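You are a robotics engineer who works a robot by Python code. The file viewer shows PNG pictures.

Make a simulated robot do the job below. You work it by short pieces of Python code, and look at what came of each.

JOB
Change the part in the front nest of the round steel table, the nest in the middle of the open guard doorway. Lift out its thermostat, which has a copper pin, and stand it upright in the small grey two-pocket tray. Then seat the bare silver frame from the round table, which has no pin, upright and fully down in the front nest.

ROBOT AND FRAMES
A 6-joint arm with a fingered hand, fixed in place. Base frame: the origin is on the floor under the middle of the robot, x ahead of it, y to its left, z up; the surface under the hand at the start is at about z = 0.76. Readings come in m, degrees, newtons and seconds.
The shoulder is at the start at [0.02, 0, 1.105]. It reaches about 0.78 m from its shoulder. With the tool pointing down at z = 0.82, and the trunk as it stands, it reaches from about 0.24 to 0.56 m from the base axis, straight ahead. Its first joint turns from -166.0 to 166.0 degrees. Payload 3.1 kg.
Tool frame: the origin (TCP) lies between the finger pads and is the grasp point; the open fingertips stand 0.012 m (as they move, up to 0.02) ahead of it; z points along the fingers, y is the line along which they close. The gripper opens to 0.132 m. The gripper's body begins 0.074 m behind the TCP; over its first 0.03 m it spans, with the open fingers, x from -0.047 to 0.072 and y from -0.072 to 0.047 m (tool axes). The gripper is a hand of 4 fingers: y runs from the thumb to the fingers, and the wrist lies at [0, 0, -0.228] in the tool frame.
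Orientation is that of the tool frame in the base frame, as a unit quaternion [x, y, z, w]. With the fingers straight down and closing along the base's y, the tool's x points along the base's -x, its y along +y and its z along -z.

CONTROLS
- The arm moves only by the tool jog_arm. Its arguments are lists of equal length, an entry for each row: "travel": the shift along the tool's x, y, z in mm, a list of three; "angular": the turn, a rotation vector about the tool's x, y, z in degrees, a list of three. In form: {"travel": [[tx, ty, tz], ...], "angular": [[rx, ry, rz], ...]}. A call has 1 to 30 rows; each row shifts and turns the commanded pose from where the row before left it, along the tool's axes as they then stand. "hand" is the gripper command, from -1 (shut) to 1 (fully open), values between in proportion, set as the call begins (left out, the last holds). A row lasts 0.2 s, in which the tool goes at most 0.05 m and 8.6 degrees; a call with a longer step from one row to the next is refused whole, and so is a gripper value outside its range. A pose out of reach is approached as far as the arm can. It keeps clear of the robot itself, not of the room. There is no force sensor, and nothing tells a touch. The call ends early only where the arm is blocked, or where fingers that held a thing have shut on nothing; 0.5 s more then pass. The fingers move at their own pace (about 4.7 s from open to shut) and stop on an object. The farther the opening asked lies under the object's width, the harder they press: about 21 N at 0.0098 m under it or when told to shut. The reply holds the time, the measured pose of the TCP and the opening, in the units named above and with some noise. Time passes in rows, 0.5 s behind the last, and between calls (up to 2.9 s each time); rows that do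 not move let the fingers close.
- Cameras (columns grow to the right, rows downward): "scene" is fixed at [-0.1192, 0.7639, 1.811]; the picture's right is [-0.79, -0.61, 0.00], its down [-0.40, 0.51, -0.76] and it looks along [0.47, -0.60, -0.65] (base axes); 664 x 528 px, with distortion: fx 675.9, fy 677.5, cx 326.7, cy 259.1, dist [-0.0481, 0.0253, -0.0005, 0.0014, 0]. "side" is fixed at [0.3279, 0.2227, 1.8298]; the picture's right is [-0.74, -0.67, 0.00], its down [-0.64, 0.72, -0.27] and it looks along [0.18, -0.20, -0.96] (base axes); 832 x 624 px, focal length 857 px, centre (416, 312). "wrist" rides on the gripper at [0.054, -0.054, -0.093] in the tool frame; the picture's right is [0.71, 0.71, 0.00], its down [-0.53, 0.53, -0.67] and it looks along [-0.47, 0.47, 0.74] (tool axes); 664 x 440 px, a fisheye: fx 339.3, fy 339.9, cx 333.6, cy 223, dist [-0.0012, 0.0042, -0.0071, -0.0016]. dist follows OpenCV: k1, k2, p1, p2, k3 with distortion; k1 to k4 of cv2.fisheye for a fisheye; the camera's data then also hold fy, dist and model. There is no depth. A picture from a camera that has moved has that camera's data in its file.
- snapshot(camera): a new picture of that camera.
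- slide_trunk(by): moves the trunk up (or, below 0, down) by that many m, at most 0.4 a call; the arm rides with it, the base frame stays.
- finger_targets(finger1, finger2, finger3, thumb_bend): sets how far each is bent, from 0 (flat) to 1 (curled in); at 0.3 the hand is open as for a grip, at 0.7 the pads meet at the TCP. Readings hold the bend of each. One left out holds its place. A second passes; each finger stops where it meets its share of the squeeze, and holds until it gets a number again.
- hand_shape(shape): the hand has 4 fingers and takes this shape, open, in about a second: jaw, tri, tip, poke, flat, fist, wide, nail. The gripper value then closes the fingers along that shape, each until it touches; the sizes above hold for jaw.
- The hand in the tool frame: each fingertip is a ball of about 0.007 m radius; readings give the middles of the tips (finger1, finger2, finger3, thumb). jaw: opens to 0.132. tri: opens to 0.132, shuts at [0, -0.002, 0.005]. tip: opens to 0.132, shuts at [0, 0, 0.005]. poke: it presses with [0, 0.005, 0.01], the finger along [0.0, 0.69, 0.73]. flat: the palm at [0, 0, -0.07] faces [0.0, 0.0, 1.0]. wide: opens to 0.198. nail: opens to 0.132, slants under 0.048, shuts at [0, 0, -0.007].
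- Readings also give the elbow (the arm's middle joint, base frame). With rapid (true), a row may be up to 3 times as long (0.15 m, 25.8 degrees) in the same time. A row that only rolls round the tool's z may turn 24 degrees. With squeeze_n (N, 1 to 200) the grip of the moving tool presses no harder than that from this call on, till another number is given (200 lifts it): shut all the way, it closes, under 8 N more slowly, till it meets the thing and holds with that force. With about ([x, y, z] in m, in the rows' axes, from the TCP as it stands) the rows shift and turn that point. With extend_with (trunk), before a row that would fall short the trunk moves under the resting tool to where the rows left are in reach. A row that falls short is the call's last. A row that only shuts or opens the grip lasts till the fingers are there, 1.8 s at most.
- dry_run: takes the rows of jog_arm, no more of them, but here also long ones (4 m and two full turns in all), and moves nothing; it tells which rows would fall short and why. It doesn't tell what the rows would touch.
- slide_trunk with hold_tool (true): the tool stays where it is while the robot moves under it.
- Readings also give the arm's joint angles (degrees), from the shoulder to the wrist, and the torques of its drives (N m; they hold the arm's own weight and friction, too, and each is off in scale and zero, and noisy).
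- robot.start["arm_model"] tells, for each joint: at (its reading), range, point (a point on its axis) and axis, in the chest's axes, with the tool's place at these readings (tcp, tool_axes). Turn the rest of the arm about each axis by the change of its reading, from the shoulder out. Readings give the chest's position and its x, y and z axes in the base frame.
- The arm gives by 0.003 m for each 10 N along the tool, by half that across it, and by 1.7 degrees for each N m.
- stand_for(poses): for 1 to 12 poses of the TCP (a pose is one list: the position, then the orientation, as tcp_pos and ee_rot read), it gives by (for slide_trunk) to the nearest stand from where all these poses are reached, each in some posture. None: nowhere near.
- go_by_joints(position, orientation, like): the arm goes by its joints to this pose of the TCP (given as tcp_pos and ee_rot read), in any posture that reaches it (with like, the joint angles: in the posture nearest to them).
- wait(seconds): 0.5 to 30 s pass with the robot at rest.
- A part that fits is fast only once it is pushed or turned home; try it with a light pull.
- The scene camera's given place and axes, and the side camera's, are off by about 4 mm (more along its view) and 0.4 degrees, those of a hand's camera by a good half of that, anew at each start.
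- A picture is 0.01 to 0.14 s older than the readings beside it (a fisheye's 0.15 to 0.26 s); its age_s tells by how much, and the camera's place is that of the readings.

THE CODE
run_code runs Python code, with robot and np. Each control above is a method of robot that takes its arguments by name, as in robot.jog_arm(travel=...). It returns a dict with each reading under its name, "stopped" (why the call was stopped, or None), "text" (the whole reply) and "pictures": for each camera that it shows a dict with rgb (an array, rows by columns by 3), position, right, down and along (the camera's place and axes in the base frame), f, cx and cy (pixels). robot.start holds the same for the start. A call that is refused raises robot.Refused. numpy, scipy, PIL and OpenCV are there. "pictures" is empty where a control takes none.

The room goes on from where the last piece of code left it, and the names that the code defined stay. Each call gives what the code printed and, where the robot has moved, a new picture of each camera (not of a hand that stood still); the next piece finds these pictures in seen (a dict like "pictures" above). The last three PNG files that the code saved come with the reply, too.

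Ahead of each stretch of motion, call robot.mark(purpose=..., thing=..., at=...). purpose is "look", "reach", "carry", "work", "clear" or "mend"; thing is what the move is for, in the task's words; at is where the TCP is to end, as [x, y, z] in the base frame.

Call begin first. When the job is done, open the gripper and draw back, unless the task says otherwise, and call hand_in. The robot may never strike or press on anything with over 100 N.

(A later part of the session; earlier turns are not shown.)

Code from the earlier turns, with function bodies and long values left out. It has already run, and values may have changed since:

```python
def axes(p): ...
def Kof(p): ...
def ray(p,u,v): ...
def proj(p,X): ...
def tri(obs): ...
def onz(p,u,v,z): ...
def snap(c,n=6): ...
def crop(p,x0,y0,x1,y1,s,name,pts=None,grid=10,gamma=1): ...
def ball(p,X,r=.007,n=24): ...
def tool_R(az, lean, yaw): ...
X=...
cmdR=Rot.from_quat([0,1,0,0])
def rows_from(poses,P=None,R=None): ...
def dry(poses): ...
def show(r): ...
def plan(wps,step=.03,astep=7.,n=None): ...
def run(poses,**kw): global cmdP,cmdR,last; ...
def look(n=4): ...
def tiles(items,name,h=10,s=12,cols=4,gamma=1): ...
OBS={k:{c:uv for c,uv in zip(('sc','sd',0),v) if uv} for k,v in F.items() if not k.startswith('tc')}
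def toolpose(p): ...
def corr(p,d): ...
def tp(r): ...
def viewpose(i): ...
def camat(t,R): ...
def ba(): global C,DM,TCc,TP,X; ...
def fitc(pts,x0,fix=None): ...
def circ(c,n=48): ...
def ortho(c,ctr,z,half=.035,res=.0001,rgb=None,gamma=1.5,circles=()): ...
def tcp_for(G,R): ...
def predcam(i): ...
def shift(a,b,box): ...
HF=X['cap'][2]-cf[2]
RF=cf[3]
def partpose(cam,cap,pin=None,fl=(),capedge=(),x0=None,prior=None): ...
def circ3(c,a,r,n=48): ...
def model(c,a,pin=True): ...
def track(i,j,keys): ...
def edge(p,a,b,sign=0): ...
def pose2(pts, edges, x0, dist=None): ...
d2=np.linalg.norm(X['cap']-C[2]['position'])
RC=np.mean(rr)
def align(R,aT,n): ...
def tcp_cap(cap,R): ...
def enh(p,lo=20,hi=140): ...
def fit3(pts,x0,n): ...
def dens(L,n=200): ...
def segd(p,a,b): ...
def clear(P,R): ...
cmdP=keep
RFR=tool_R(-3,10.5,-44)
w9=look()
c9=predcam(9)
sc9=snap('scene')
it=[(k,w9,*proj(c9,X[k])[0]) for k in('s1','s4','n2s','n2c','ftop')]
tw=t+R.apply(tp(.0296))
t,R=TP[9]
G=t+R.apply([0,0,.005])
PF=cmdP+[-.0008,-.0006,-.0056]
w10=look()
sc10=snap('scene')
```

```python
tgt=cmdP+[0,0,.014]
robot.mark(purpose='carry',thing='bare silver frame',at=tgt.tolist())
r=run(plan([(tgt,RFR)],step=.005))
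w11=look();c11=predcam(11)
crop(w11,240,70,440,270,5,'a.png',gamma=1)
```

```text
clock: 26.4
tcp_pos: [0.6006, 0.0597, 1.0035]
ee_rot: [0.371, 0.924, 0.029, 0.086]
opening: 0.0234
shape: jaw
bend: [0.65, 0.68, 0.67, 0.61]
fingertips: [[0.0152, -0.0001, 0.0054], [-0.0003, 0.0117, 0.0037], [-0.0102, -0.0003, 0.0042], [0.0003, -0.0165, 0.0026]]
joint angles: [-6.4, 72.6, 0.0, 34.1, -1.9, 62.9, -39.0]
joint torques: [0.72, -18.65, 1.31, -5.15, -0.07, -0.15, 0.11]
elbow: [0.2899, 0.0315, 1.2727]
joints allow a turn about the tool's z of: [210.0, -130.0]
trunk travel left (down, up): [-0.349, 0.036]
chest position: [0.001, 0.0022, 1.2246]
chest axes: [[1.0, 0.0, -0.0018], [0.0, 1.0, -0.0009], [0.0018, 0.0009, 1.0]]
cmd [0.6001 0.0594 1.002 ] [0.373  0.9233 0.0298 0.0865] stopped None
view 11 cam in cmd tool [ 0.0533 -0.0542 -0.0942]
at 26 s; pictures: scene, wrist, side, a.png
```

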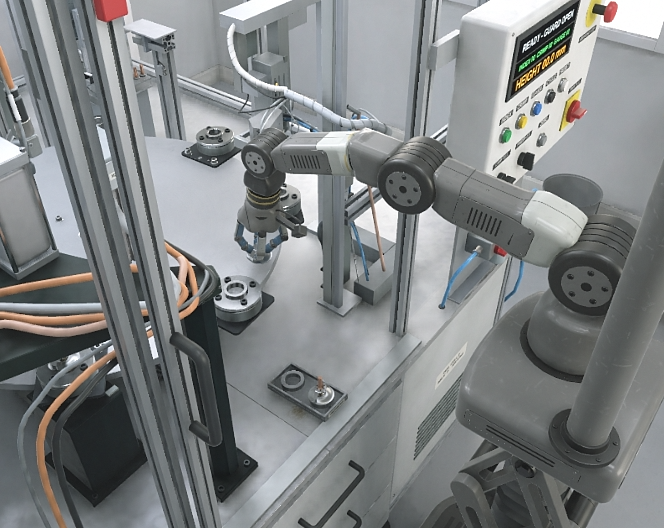

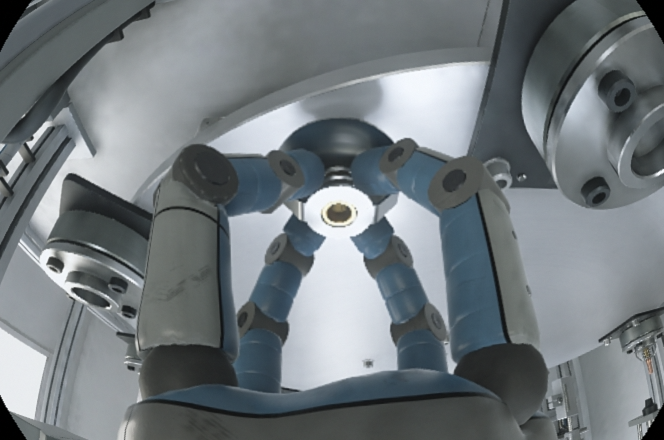

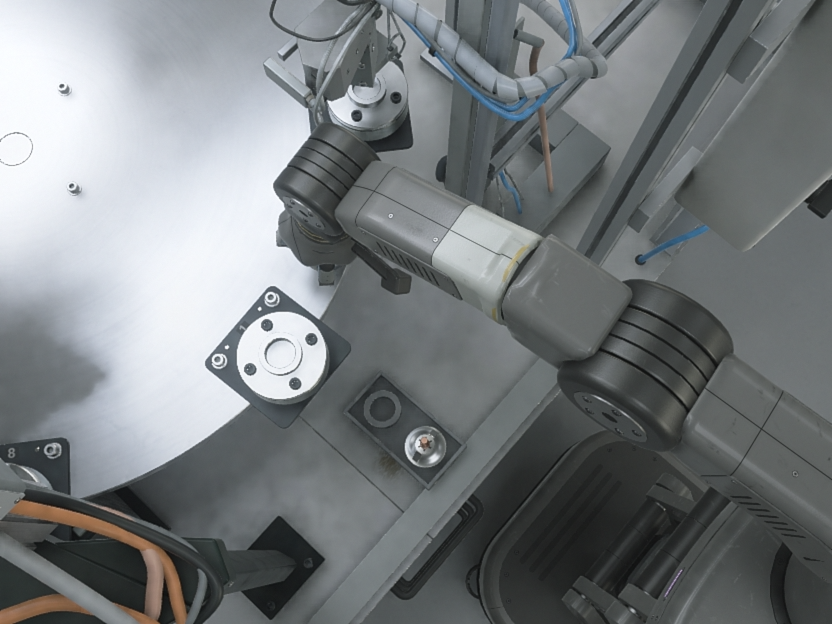

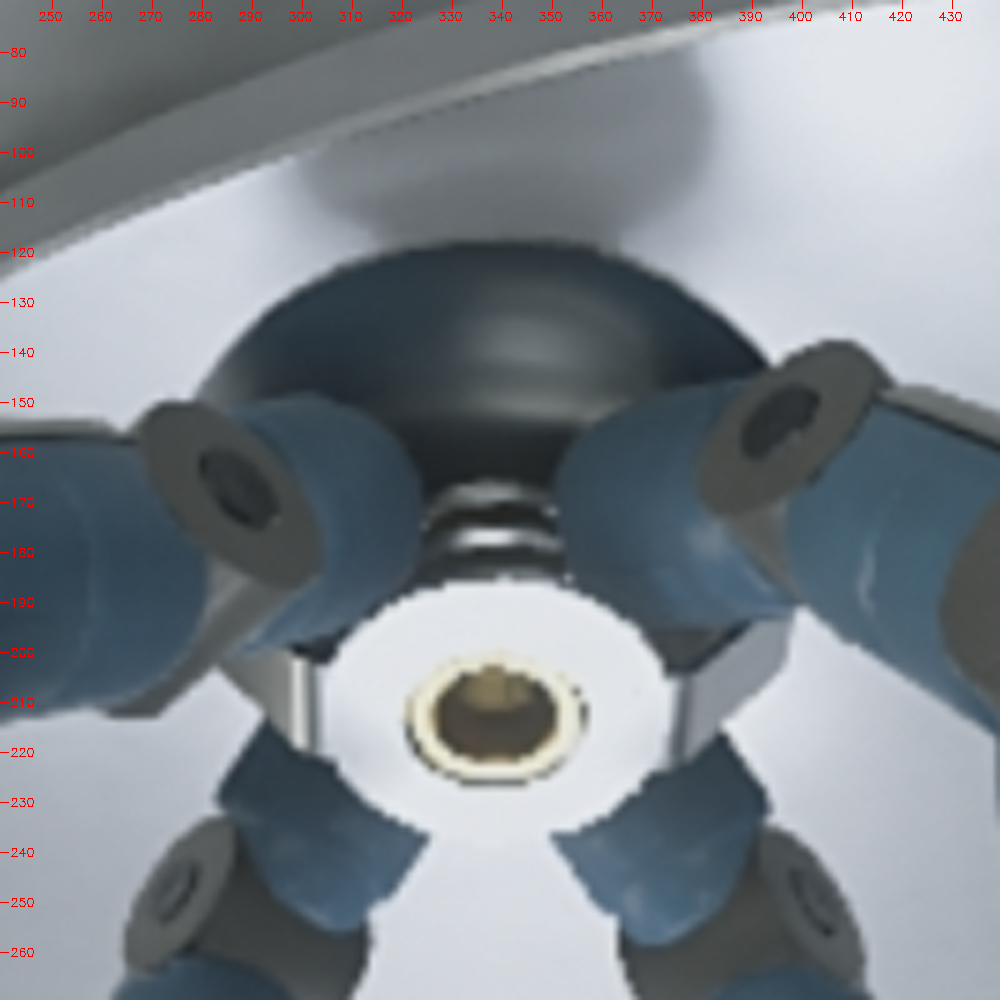

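```python
CE11=[(339,184.8),(303.5,211),(374.5,212),(312,195),(366,195),(339,237.5),(320,234),(358,234),(369,225),(308,224)]
FL11=[(339,116.8),(279,148),(295,130),(315,120.3),(365,121.5),(385,133),(394,142.5)]
c,a=pose2([(c11,0,(339,212.6),.7)],[(c11,-HF,RF,FL11,.0003),(c11,0,RC,CE11,.0003)],cmdP,(c11,d2/1.08))
t,R=viewpose(11);cT=R.inv().apply(c-t);aT=R.inv().apply(a);print('in tool',cT,aT,'foot in tool',cT-aT*.033)
bore=fitc({'sd':[(263.7,353),(295.3,352),(280,337.2),(279,367.8)],4:[(302.8,112),(369.8,113),(336,93.7),(318,98),(356,99),(308,103.5),(365,105)],'sc':[(226.3,288),(243.7,287),(235,293.5),(235,282)]},[.553,.171,1.008,.0145])
print(np.mean([X[k] for k in('s1','s2','s3','s4')],0),X['cap'])
NS=np.array([.5525,.1717,1.0301])
RS=tool_R(18,3.4,-39)
def seatP(R): return NS-[0,0,.028]-R.apply(cT-aT*.028)+[0,0,.0008]
PS=seatP(RS)+[.001,.0003,-.001];print(PS,np.degrees(RS.apply(aT)[:2]))
ps=plan([([.592,.075,1.046],tool_R(0,9.7,-43)),([.572,.13,1.054],tool_R(10,6.3,-41)),(PS+[0,0,.026],RS)],step=.018)
for p,R in ps+[(PS,RS)]: print(p.round(3),end=' ');clear(p,R)
print(dry(ps+[(PS,RS)]))
```

```text
cap [0.5979 0.0595 1.0077] tilt toward x,y [-9.7  0.6] foot [0.6029 0.0592 0.9791] res [-0.   0.8 -0.1 -0.1  0.4  0.1 -0.1 -0.2 -0.1  0.1  0.6  0.7 -0.2 -0.5 -0.7  0.3  0.8  0.3  0.  -0.4]
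in tool [ 0.00106877 -0.0009527  -0.00513772] [-0.00804817  0.00934983 -0.9999239 ] foot in tool [ 0.00133436 -0.00126125  0.02785977]
[0.5525 0.1717 1.0083 0.0156] rms 0.25
[0.55242559 0.17159669 1.00501227] [0.55275266 0.17186525 1.03006984]
[0.55397775 0.17170954 1.02482212] [-2.5371285  -0.92421707]
[0.599 0.06  1.009] L 0.5410 wrist [0.558 0.062 1.233] hand 0.061 t0.76 loop fore 0.082 t1.00 loop
[0.598 0.063 1.023] L 0.5408 wrist [0.558 0.064 1.247] hand 0.061 t0.70 loop fore 0.092 t1.00 loop
[0.595 0.069 1.039] L 0.5405 wrist [0.556 0.069 1.264] hand 0.065 t0.63 loop fore 0.103 t1.00 loop
[0.591 0.077 1.047] L 0.5401 wrist [0.554 0.076 1.272] hand 0.071 t0.59 loop fore 0.111 t1.00 loop
[0.586 0.09  1.05 ] L 0.5413 wrist [0.553 0.088 1.276] hand 0.082 t0.58 loop fore 0.122 t1.00 loop
[0.58  0.107 1.053] L 0.5425 wrist [0.55  0.104 1.279] hand 0.098 t0.57 loop fore 0.138 t1.00 loop
[0.574 0.125 1.054] L 0.5437 wrist [0.548 0.121 1.28 ] hand 0.115 t0.57 loop fore 0.151 t1.00 loop
[0.568 0.141 1.054] L 0.5454 wrist [0.546 0.137 1.281] hand 0.130 t0.58 loop fore 0.162 t1.00 loop
[0.561 0.156 1.053] L 0.5473 wrist [0.544 0.152 1.28 ] hand 0.146 t0.58 loop fore 0.174 t1.00 loop
[0.556 0.167 1.052] L 0.5485 wrist [0.542 0.162 1.279] hand 0.157 t0.59 loop fore 0.182 t1.00 loop
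[0.554 0.172 1.051] L 0.5491 wrist [0.541 0.168 1.278] hand 0.162 t0.60 loop fore 0.186 t1.00 loop
[0.554 0.172 1.025] L 0.5472 wrist [0.541 0.168 1.252] hand 0.162 t0.71 loop fore 0.175 t1.00 loop
every row is in reach
fingertips at the last pose, as now bent (base frame): [[0.542, 0.181, 1.02], [0.561, 0.181, 1.022], [0.562, 0.165, 1.021], [0.543, 0.158, 1.022]]
at 26 s; pictures: scene, wrist, side
```

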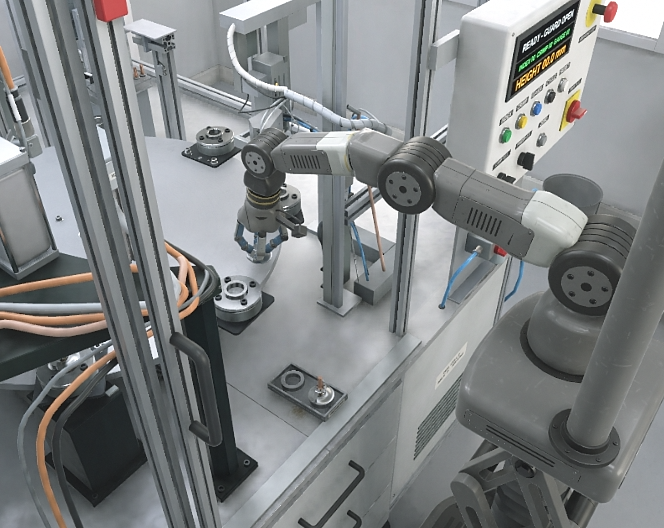

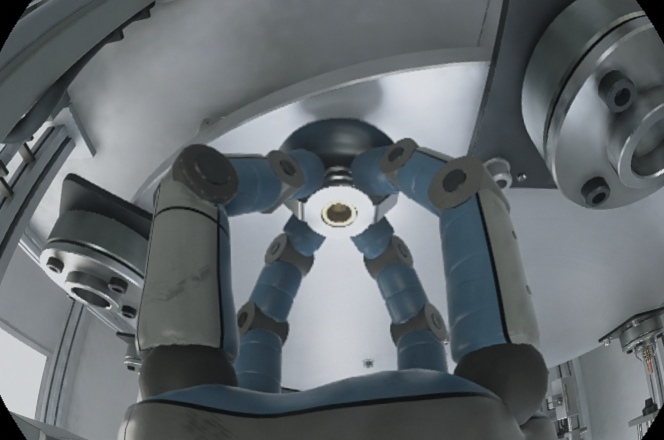

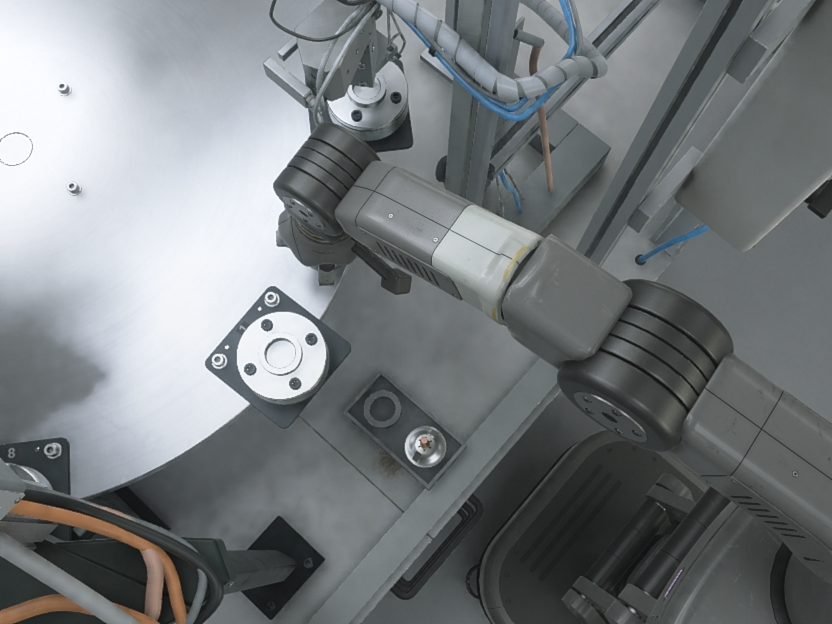

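```python
RH=tool_R(18,4.3,-39)
PH=seatP(RH)+[.001,.0003,-.001+.022]
robot.mark(purpose='carry',thing='bare silver frame',at=PS.tolist())
ps=plan([([.592,.075,1.046],tool_R(0,9.7,-43)),([.572,.13,1.054],tool_R(10,6.6,-41)),(PH,RH)],step=.018)
clear(PH,RH)
r=run(ps)
w12=look();c12=predcam(12);sc12=snap('scene')
t,R=viewpose(12);c=t+R.apply(cT);a=R.apply(aT);print('t-cmd',t-cmdP,'foot',c-a*.033,np.degrees(a[:2]))
crop(w12,240,50,440,260,5,'a.png',proj(c12,np.vstack([model(c,a,False),circ(bore),circ([*bore[:2],1.008,.0211])])),gamma=1)
tiles([(k,w12,*proj(c12,X[k])[0]) for k in('s1','s2','b8','n2b','n2s','n2c')],'b.png',h=16,s=10,cols=3,gamma=.7)
```

```text
L 0.5448 wrist [0.537 0.166 1.274] hand 0.162 t0.61 loop fore 0.185 t1.00 loop
clock: 29.1
tcp_pos: [0.552, 0.1712, 1.0475]
ee_rot: [0.336, 0.941, 0.021, 0.03]
opening: 0.0236
shape: jaw
bend: [0.65, 0.68, 0.68, 0.61]
fingertips: [[0.0152, -0.0001, 0.0054], [-0.0003, 0.0117, 0.0037], [-0.0102, -0.0003, 0.0042], [0.0003, -0.0165, 0.0026]]
joint angles: [-17.9, 69.3, 0.0, 30.7, -0.2, 75.7, -32.9]
joint torques: [0.53, -17.83, 1.15, -5.26, 0.02, -0.09, 0.09]
elbow: [0.2765, 0.0836, 1.2897]
joints allow a turn about the tool's z of: [200.0, -140.0]
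trunk travel left (down, up): [-0.349, 0.036]
chest position: [0.0009, 0.0026, 1.2246]
chest axes: [[1.0, 0.0, -0.0016], [0.0, 1.0, -0.0013], [0.0016, 0.0013, 1.0]]
cmd [0.5536 0.1716 1.0468] [0.3336 0.942  0.0228 0.0298] stopped None
view 12 cam in cmd tool [ 0.0551 -0.0539 -0.0928]
t-cmd [-0.00081051 -0.00009911  0.00009927] foot [0.55297005 0.17194189 1.01900797] [-3.36069798 -1.06089075]
at 29 s; pictures: scene, wrist, side, a.png, b.png
```

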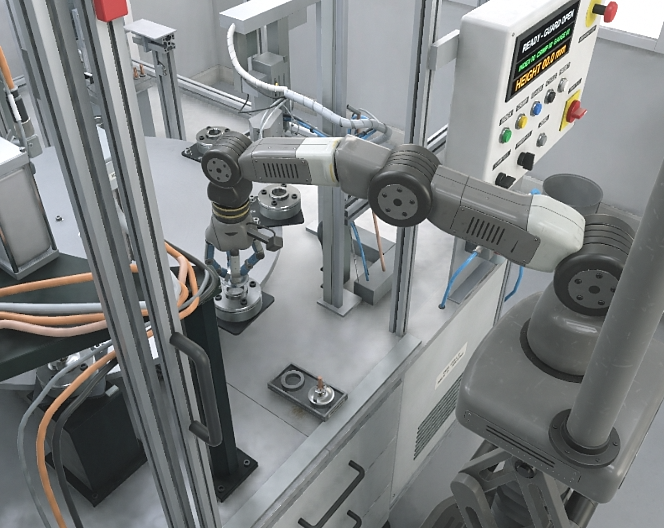

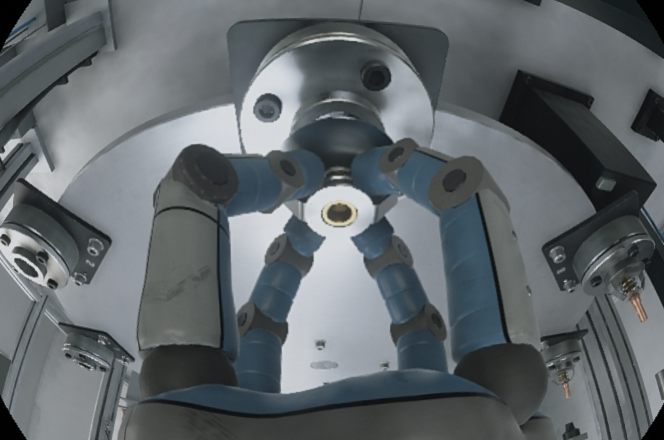

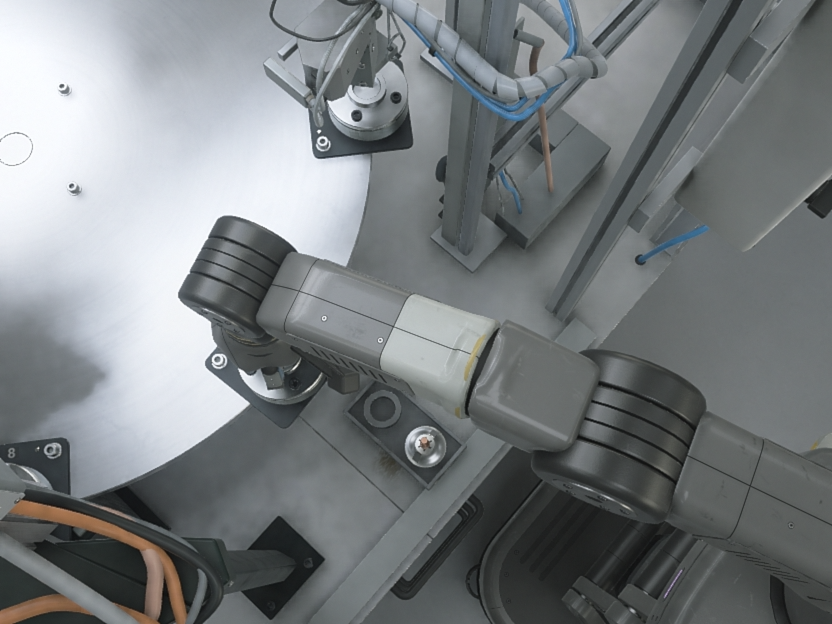

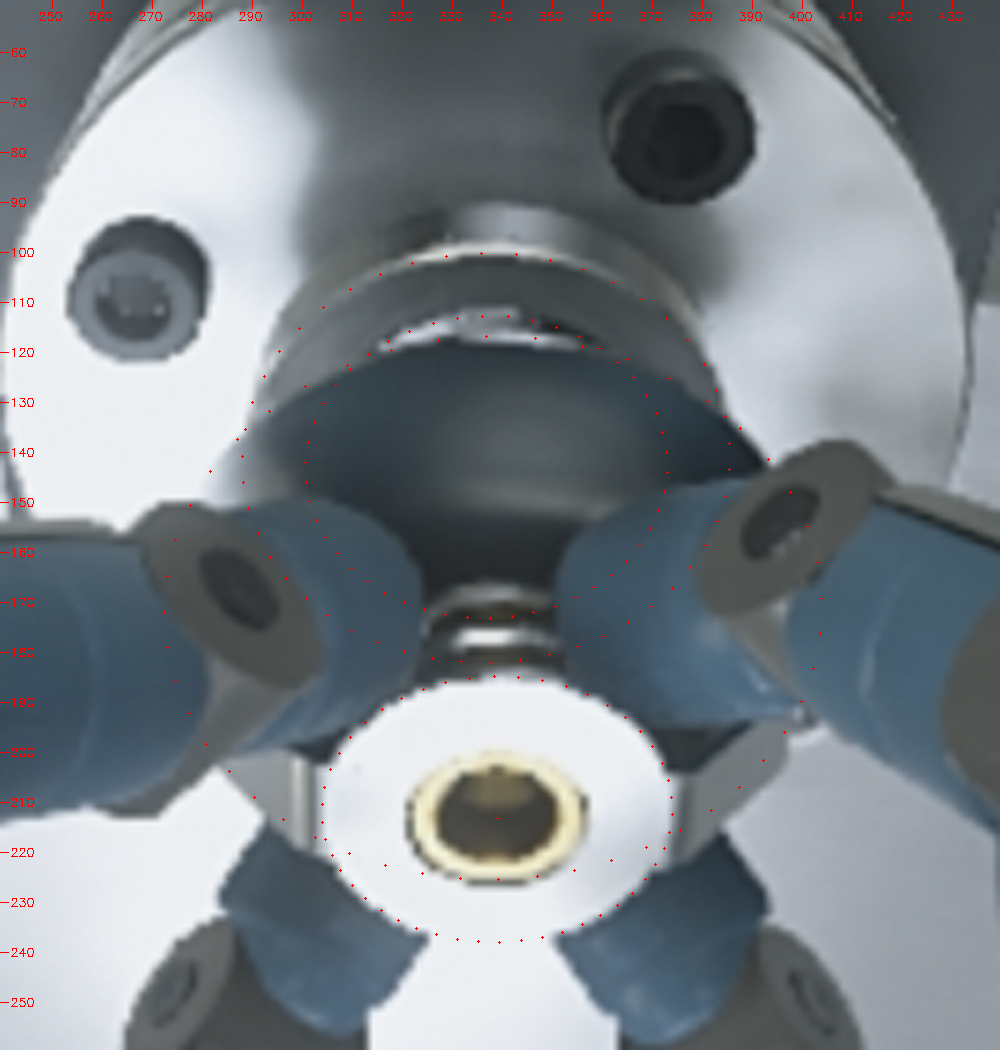

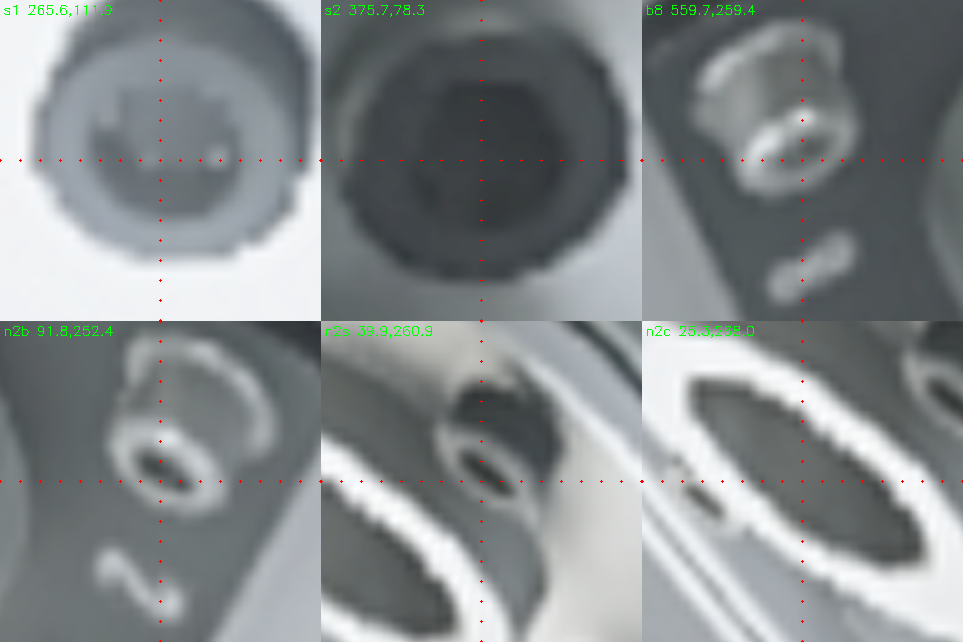

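```python
RS=tool_R(18,3.5,-39)
bT=cT-aT*.028
PS=cmdP+cmdR.apply(bT)+[-.0002,-.0001,-.0228]-RS.apply(bT)
clear(PS,RS)
robot.mark(purpose='carry',thing='bare silver frame',at=PS.tolist())
r=run(plan([(PS,RS)],step=.006))
w13=look();c13=predcam(13);sc13=snap('scene')
t,R=viewpose(13);c=t+R.apply(cT);a=R.apply(aT);print('t-cmd',t-cmdP,'cap',c,'foot',c-a*.033,np.degrees(a[:2]))
crop(w13,240,60,440,260,5,'a.png',proj(c13,np.vstack([model(c,a,False),circ([*bore[:2],1.0005,.0211])])),gamma=1)
tiles([(k,w13,*proj(c13,X[k])[0]) for k in('s1','s2','b8','n2b','n2s','n2c')],'b.png',h=16,s=10,cols=3,gamma=.7)
```

```text
L 0.5465 wrist [0.541 0.167 1.252] hand 0.162 t0.71 loop fore 0.175 t1.00 loop
clock: 30.8
tcp_pos: [0.553, 0.171, 1.0252]
ee_rot: [0.334, 0.942, 0.017, 0.025]
opening: 0.0236
shape: jaw
bend: [0.65, 0.68, 0.68, 0.61]
fingertips: [[0.0152, -0.0001, 0.0054], [-0.0003, 0.0117, 0.0037], [-0.0102, -0.0003, 0.0042], [0.0003, -0.0165, 0.0026]]
joint angles: [-17.8, 73.4, 0.0, 27.1, -0.1, 75.9, -33.0]
joint torques: [0.39, -18.37, 1.22, -5.17, -0.03, -0.09, 0.14]
elbow: [0.2784, 0.0833, 1.2697]
joints allow a turn about the tool's z of: [200.0, -140.0]
trunk travel left (down, up): [-0.349, 0.036]
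chest position: [0.0009, 0.0025, 1.2246]
chest axes: [[1.0, 0.0, -0.0016], [0.0, 1.0, -0.0012], [0.0016, 0.0012, 1.0]]
cmd [0.5537 0.1716 1.024 ] [0.3337 0.9422 0.0186 0.0242] stopped None
view 13 cam in cmd tool [ 0.0552 -0.0527 -0.0948]
t-cmd [-0.00032331  0.00022725  0.00097903] cap [0.55169014 0.17167243 1.03004586] foot [0.55320722 0.17215558 0.99708429] [-2.6340154  -0.83885324]
at 31 s; pictures: scene, wrist, side, a.png, b.png
```

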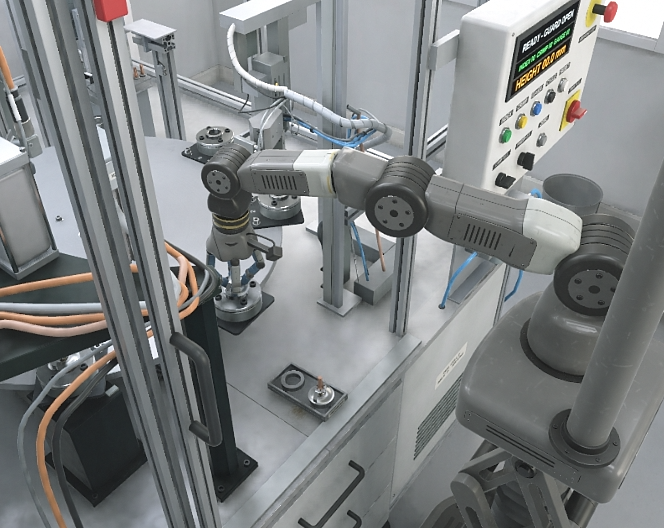

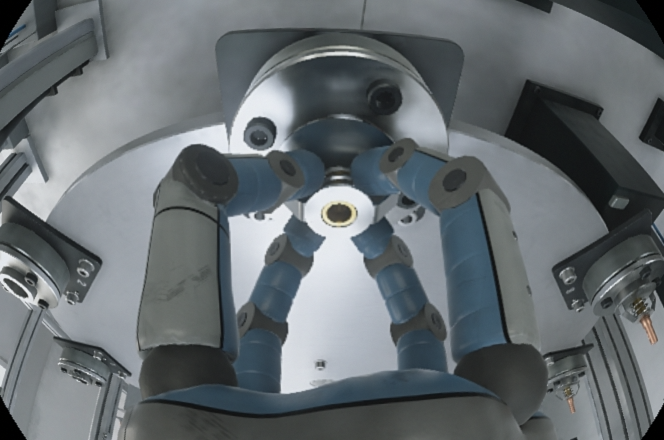

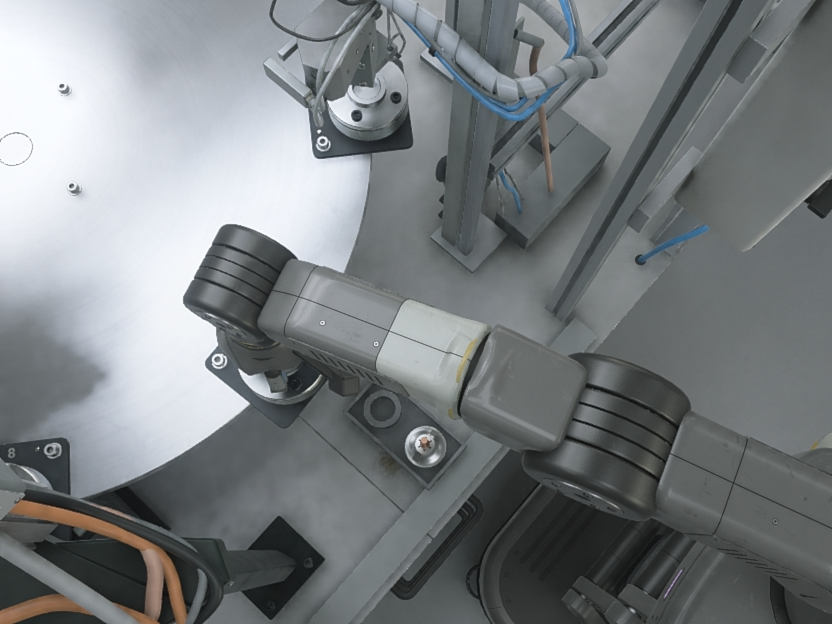

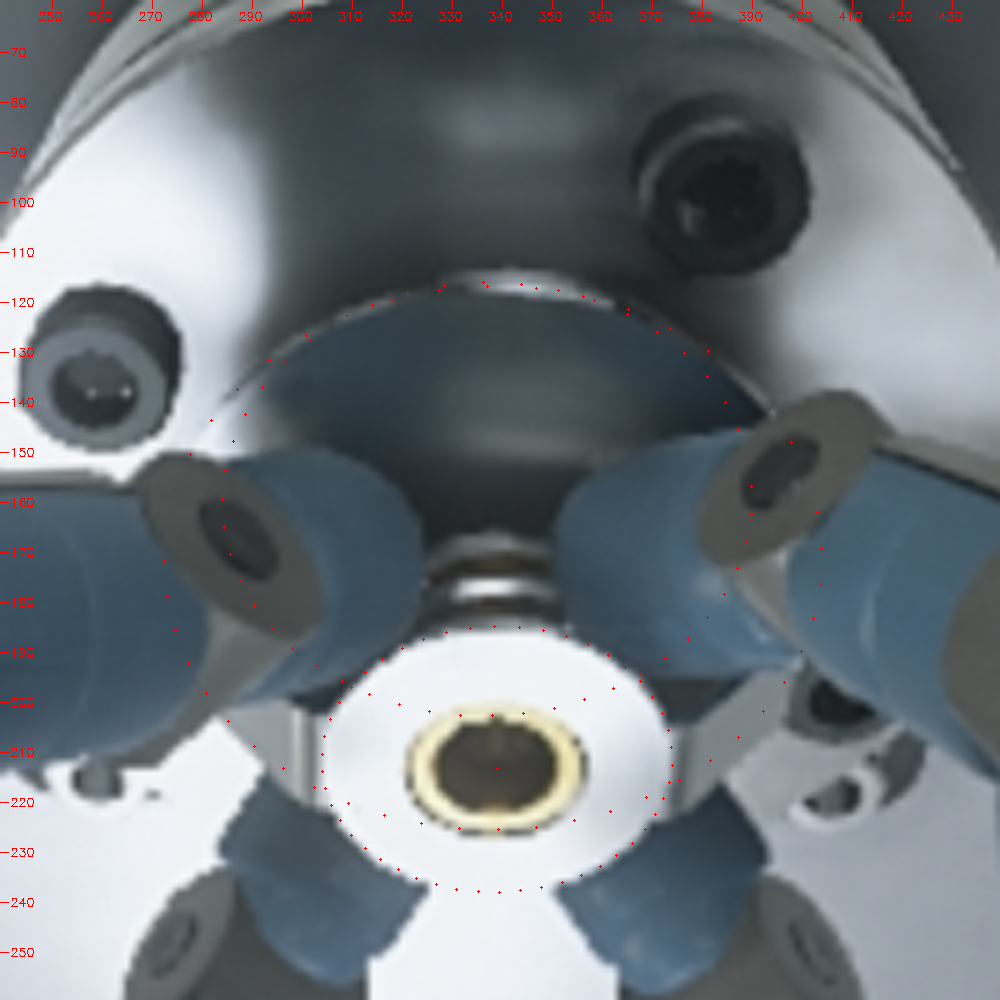

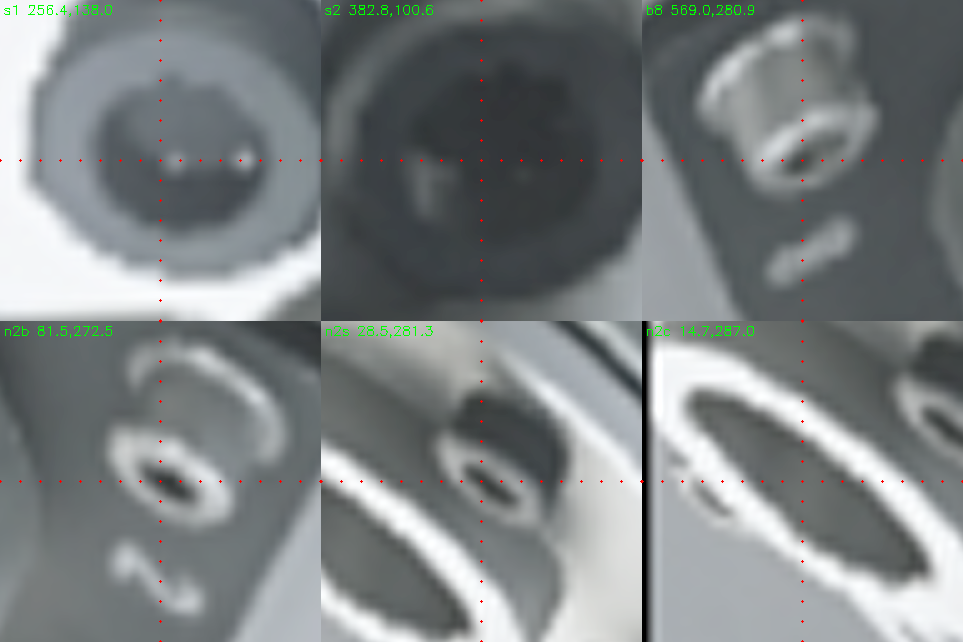

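```python
PS2=cmdP+[0,0,-.0026]
robot.mark(purpose='work',thing='bare silver frame',at=PS2.tolist())
r=run([((cmdP+PS2)/2,RS),(PS2,RS)])
w14=look();c14=predcam(14)
t,R=viewpose(14);c=t+R.apply(cT);a=R.apply(aT);print('t-cmd',t-cmdP,'cap',c)
print('part in hand',shift(w13,w14,(300,180,380,240)),'screw',shift(w13,w14,(240,115,280,152)),'far',shift(w13,w14,(66,255,98,285)))
crop(w14,240,60,440,260,5,'a.png',gamma=1)
```

```text
clock: 31.7
tcp_pos: [0.5534, 0.1716, 1.0255]
ee_rot: [0.334, 0.942, 0.018, 0.025]
opening: 0.0233
shape: jaw
bend: [0.65, 0.68, 0.67, 0.61]
fingertips: [[0.0152, -0.0001, 0.0054], [-0.0003, 0.0117, 0.0037], [-0.0121, 0.0009, 0.0058], [-0.0009, -0.0162, 0.0017]]
joint angles: [-17.8, 72.7, 0.0, 28.8, -0.1, 74.9, -33.0]
joint torques: [0.77, -14.56, 1.36, -3.82, -0.17, 0.17, 0.13]
elbow: [0.2773, 0.0855, 1.2733]
joints allow a turn about the tool's z of: [200.0, -140.0]
trunk travel left (down, up): [-0.349, 0.036]
chest position: [0.0005, 0.0025, 1.2247]
chest axes: [[1.0, 0.0, -0.0013], [0.0, 1.0, -0.0012], [0.0013, 0.0012, 1.0]]
cmd [0.5537 0.1716 1.0214] [0.3337 0.9422 0.0186 0.0242] stopped None
view 14 cam in cmd tool [ 0.0551 -0.054  -0.0958]
t-cmd [-0.0004104   0.00012517  0.00229159] cap [0.55159928 0.17156541 1.02875698]
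part in hand (array([0.26, 0.7 ]), 0.992) screw (array([-0.64,  2.57]), 0.961) far (array([0.02, 1.1 ]), 0.987)
at 32 s; pictures: scene, wrist, side, a.png
```

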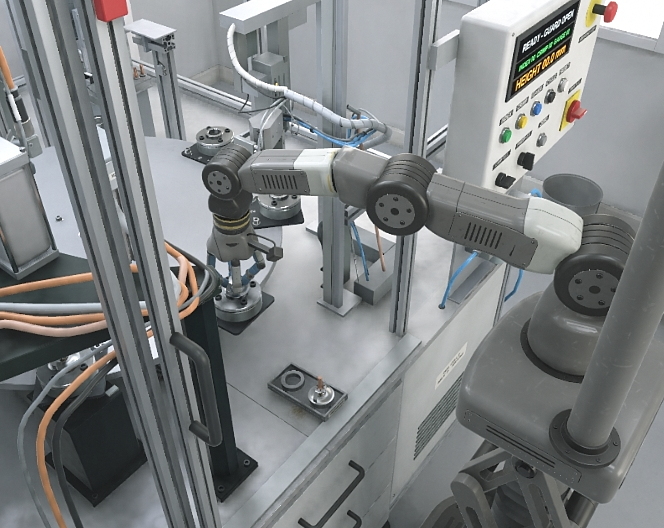

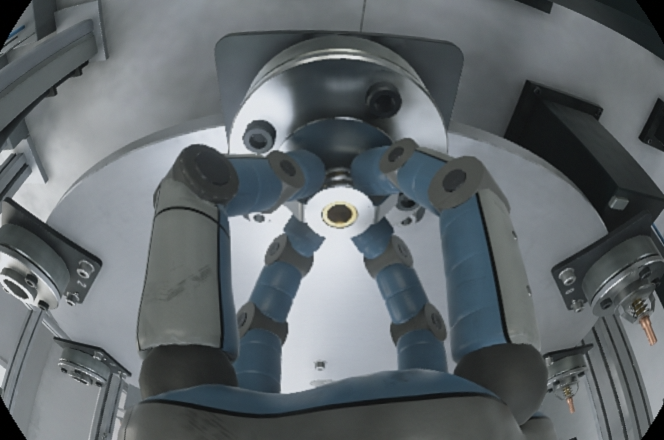

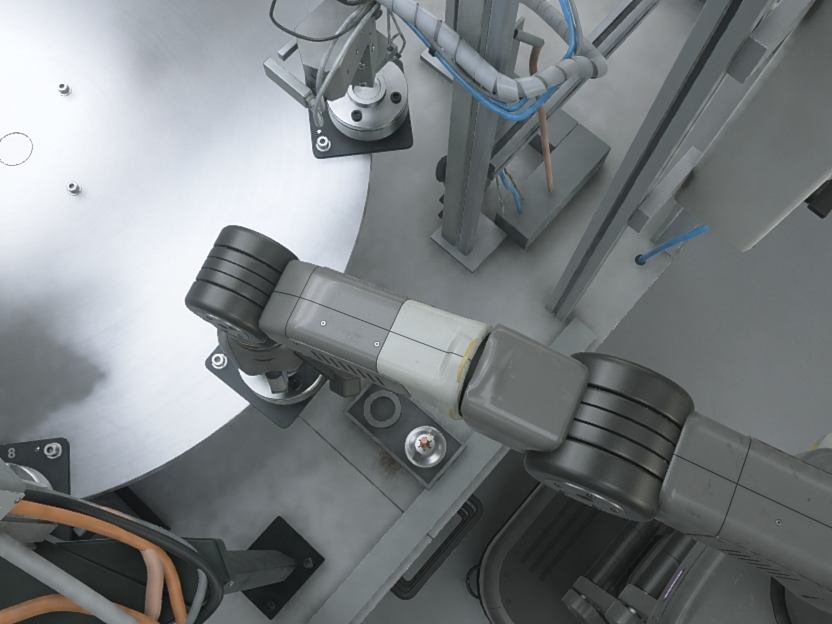

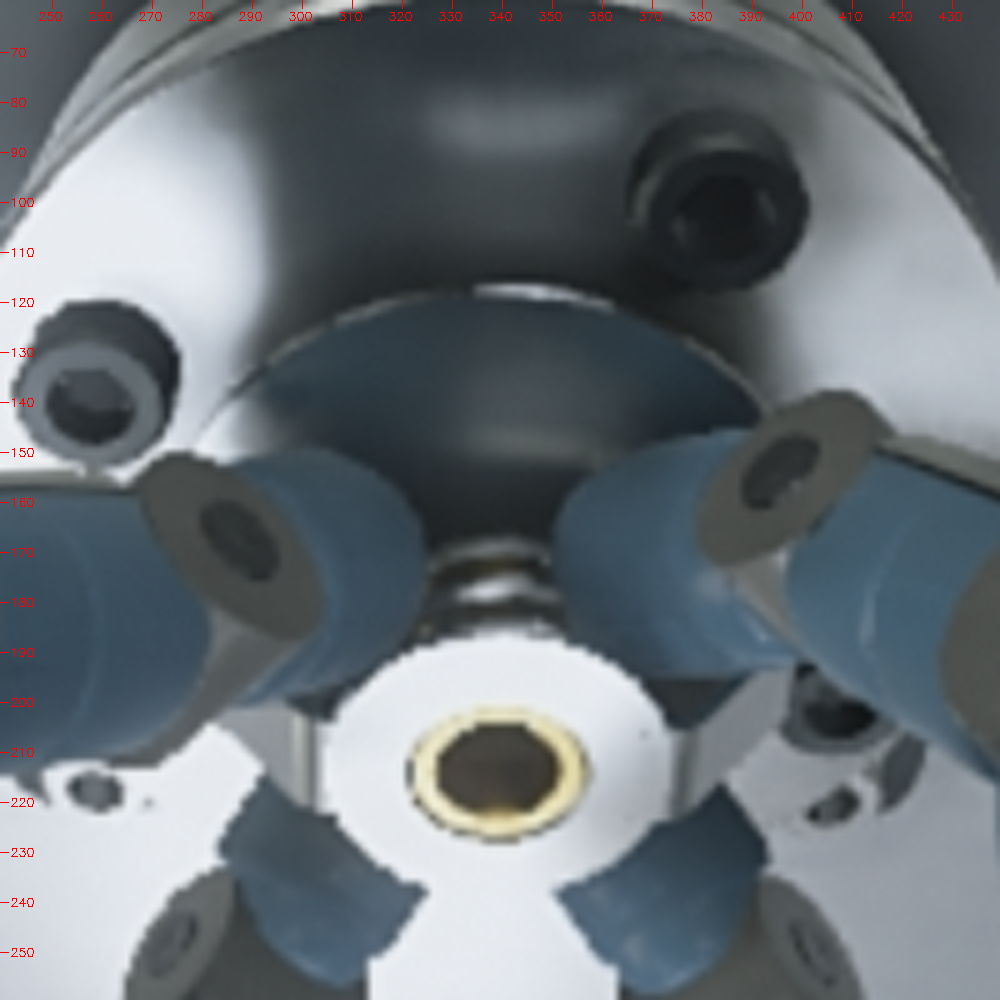

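```python
END=np.array([.44,.135,1.12]);RE=tool_R(18,5,-39)
robot.mark(purpose='clear',thing='bare silver frame',at=END.tolist())
p1=cmdP+[0,0,.002];p2=cmdP+[0,0,.0035]
keep=cmdP.copy();cmdP=p2
ps=plan([(p2+[-.002,-.0006,.027],RE),(p2+[-.03,-.009,.058],RE),(END,RE)],step=.02);cmdP=keep
ps=[(p1,RS),(p1+[0,0,.0005],RS),(p1+[0,0,.001],RS),(p2,RS)]+ps
tx=dry(ps);print(tx);assert tx.startswith('every')
r=run(ps,hand=1)
w15=look();c15=predcam(15);sc15=snap('scene');sd15=snap('side')
u,v=proj(c15,NS)[0].astype(int);up_=np.array([0,0,1.])
crop(w15,u-75,v-90,u+75,v+40,7,'a.png',proj(c15,model(NS,up_,False)),gamma=1.3)
crop(sc15,200,255,360,425,6,'b.png',proj(C['sc'],model(NS,up_,False))[::2])
crop(sd15,225,295,475,495,4.5,'c.png',proj(C['sd'],model(NS,up_,False))[::2],gamma=1.3)
```

```text
every row is in reach
fingertips at the last pose, as now bent (base frame): [[0.428, 0.144, 1.115], [0.447, 0.144, 1.117], [0.449, 0.127, 1.116], [0.43, 0.122, 1.117]]
clock: 35.1
tcp_pos: [0.4386, 0.1358, 1.1216]
ee_rot: [0.335, 0.941, 0.025, 0.035]
opening: 0.1314
shape: jaw
bend: [0.29, 0.3, 0.3, 0.3]
fingertips: [[0.072, 0.0, 0.0054], [0.0005, 0.0739, 0.0047], [-0.0733, -0.0005, 0.0051], [0.0006, -0.0734, 0.0052]]
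joint angles: [-17.8, 29.6, 0.0, 88.3, -0.2, 57.1, -32.9]
joint torques: [0.22, -12.77, 1.21, -4.88, -0.05, -0.01, 0.18]
elbow: [0.1751, 0.0486, 1.4465]
joints allow a turn about the tool's z of: [200.0, -140.0]
trunk travel left (down, up): [-0.349, 0.036]
chest position: [0.0002, 0.0023, 1.2246]
chest axes: [[1.0, 0.0, -0.0011], [0.0, 1.0, -0.001], [0.0011, 0.001, 1.0]]
cmd [0.44  0.135 1.12 ] [0.3335 0.9417 0.0266 0.0346] stopped None
view 15 cam in cmd tool [ 0.0534 -0.0541 -0.0951]
at 35 s; pictures: scene, wrist, side, a.png, b.png, c.png
```

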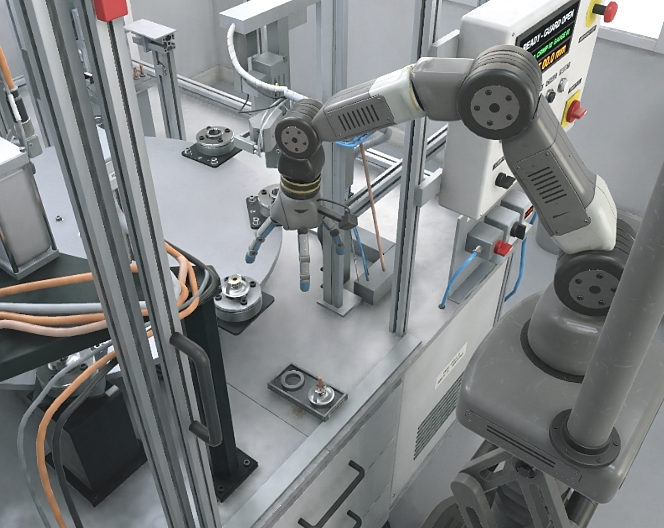

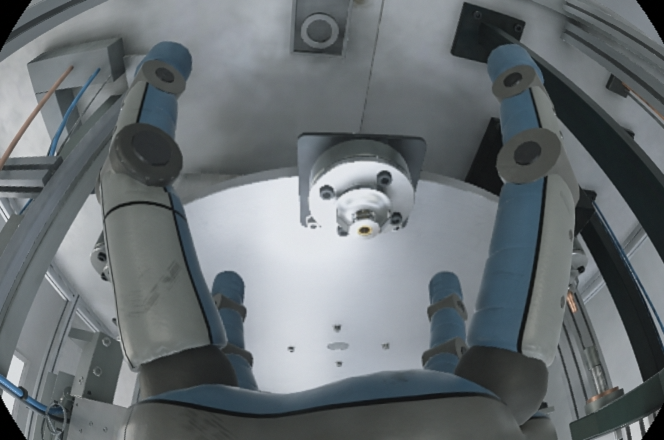

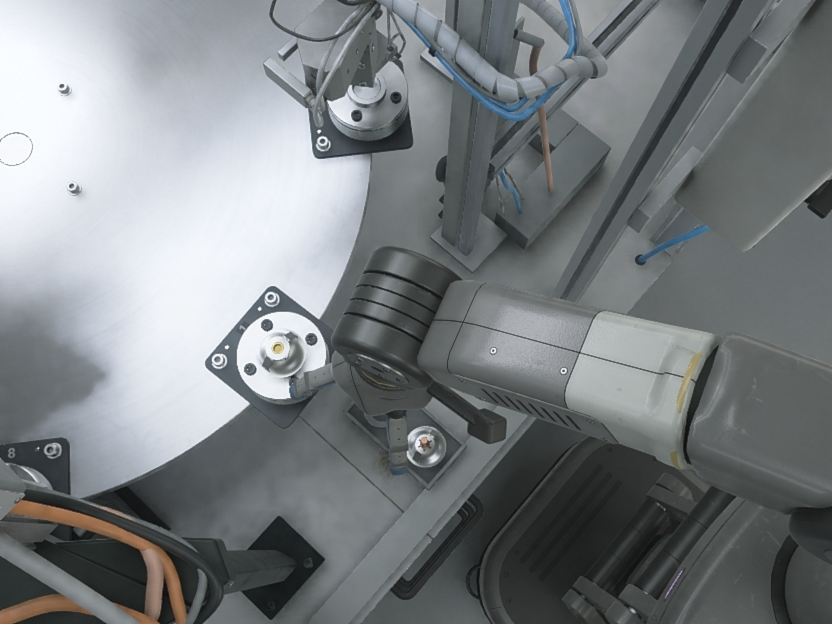

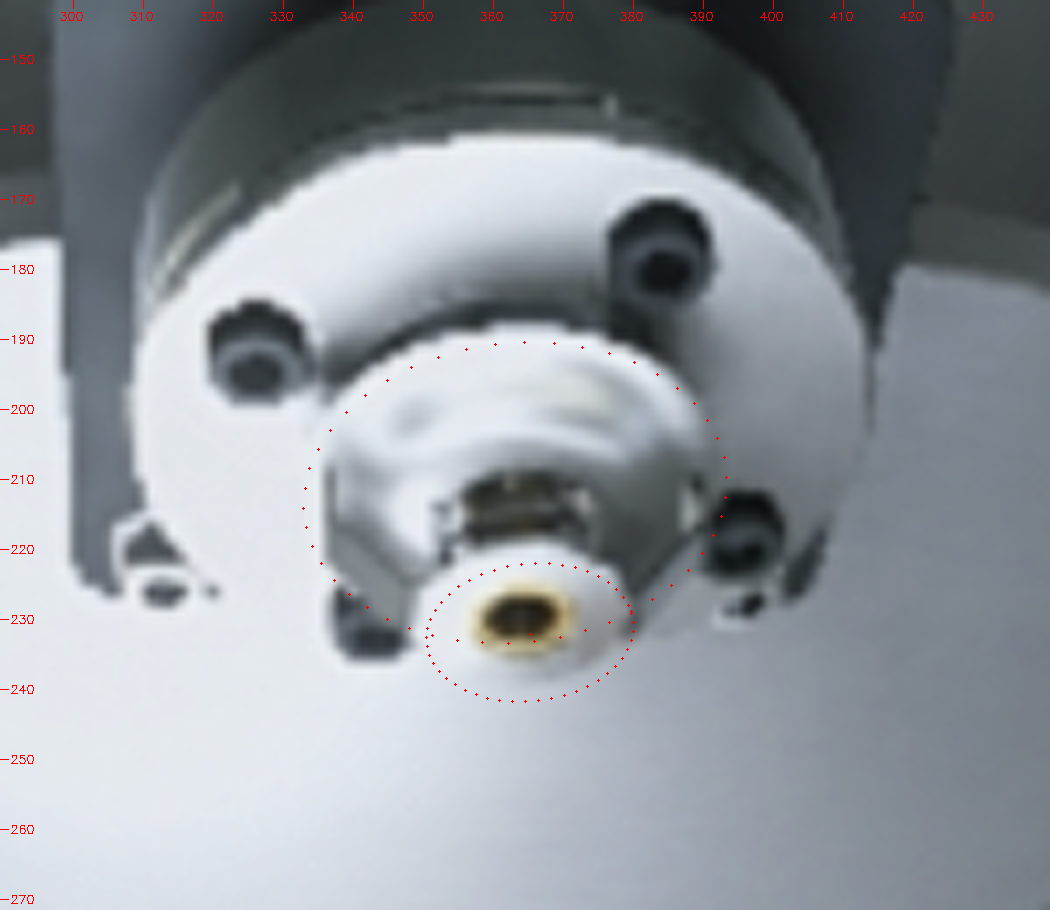

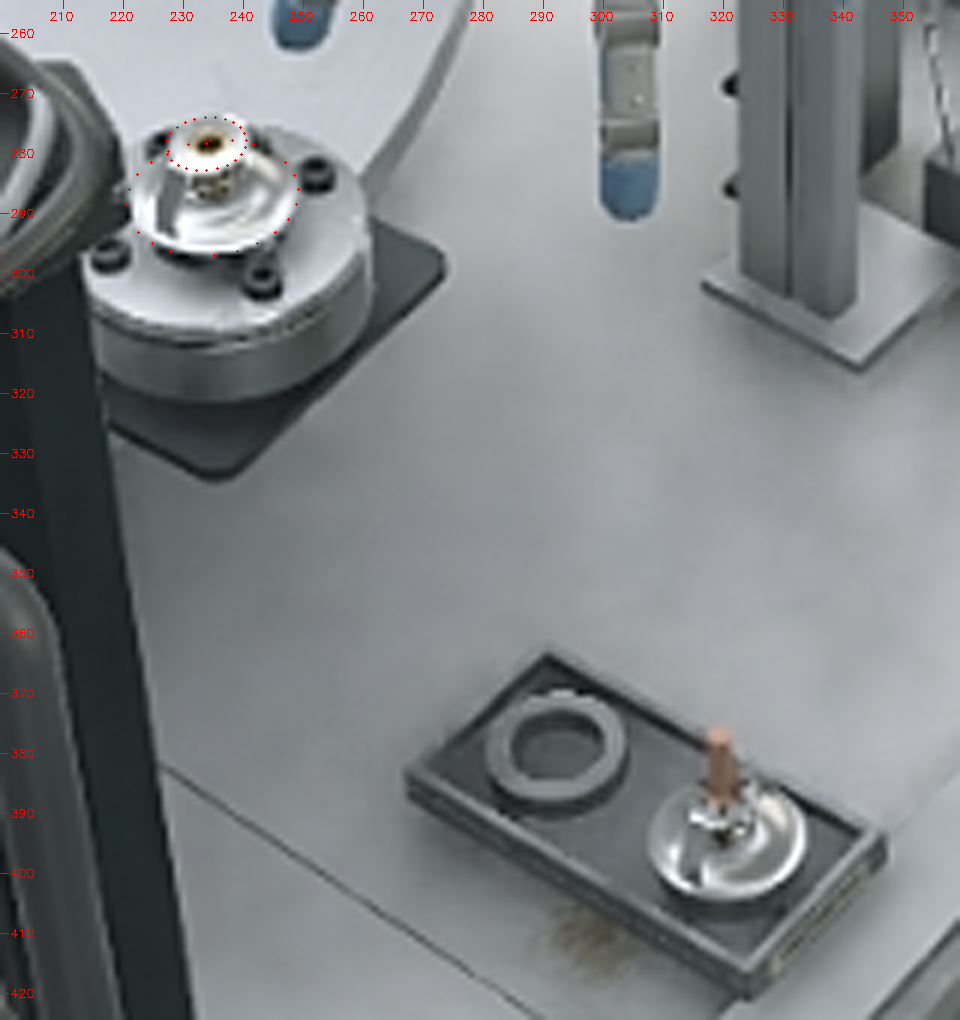

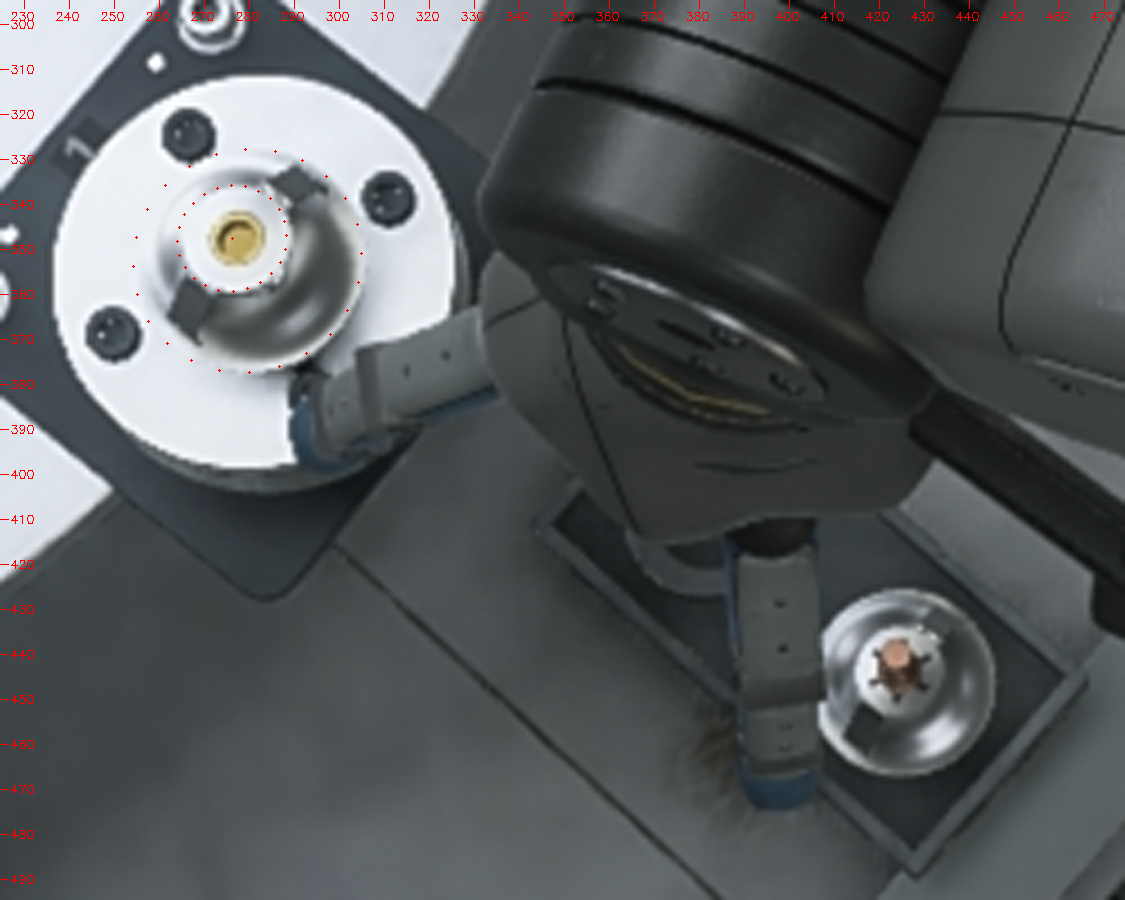

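```python
OBS['s1'][15]=(326.2,194.8);OBS['s2'][15]=(384.3,180.3);OBS['b1'][15]=(313,226.2)
OBS['new']={15:(364.2,229.8),'sd':(277.2,347.7),'sc':(234.2,278.3)}
import io,contextlib
with contextlib.redirect_stdout(io.StringIO()): ba()
print('frame cap',X['new'].round(4),'thermostat cap at start',X['cap'].round(4),'nest',np.mean([X[k] for k in('s1','s2','s3','s4')],0).round(4))
pose2([(C[15],0,(364.2,229.6),.5),(C['sd'],0,(277.2,347.7),.5),(C['sc'],0,(234.2,278.3),.5)],[(C[15],-HF,RF,[(364,187.6),(346,192.5),(382,191.5),(337,199)],.0004),(C['sd'],-HF,RF,[(305.7,352),(281,377.5)],.0005),(C['sc'],-HF,RF,[(235,297.2)],.0008)],NS)
print('thermostat pin top',tri([(C['sd'],423.8,439.7),(C['sc'],319.6,377.2)]))
```

```text
frame cap [0.5516 0.1711 1.0299] thermostat cap at start [0.5526 0.1718 1.03  ] nest [0.5523 0.1716 1.0049]
cap [0.5515 0.1712 1.0297] tilt toward x,y [-0.2 -1. ] foot [0.5516 0.1717 1.0008] res [ 0.4  0.1 -0.   0.2  0.4  0.7  0.4 -0.9  1.   0.1 -0.  -0.3 -0.2]
thermostat pin top (array([0.4029, 0.1245, 0.8326]), [np.float64(0.2), np.float64(0.2)])
at 35 s; pictures: none, as the robot has not moved
```

Request:
hand_in()

```text
Handed in.
```

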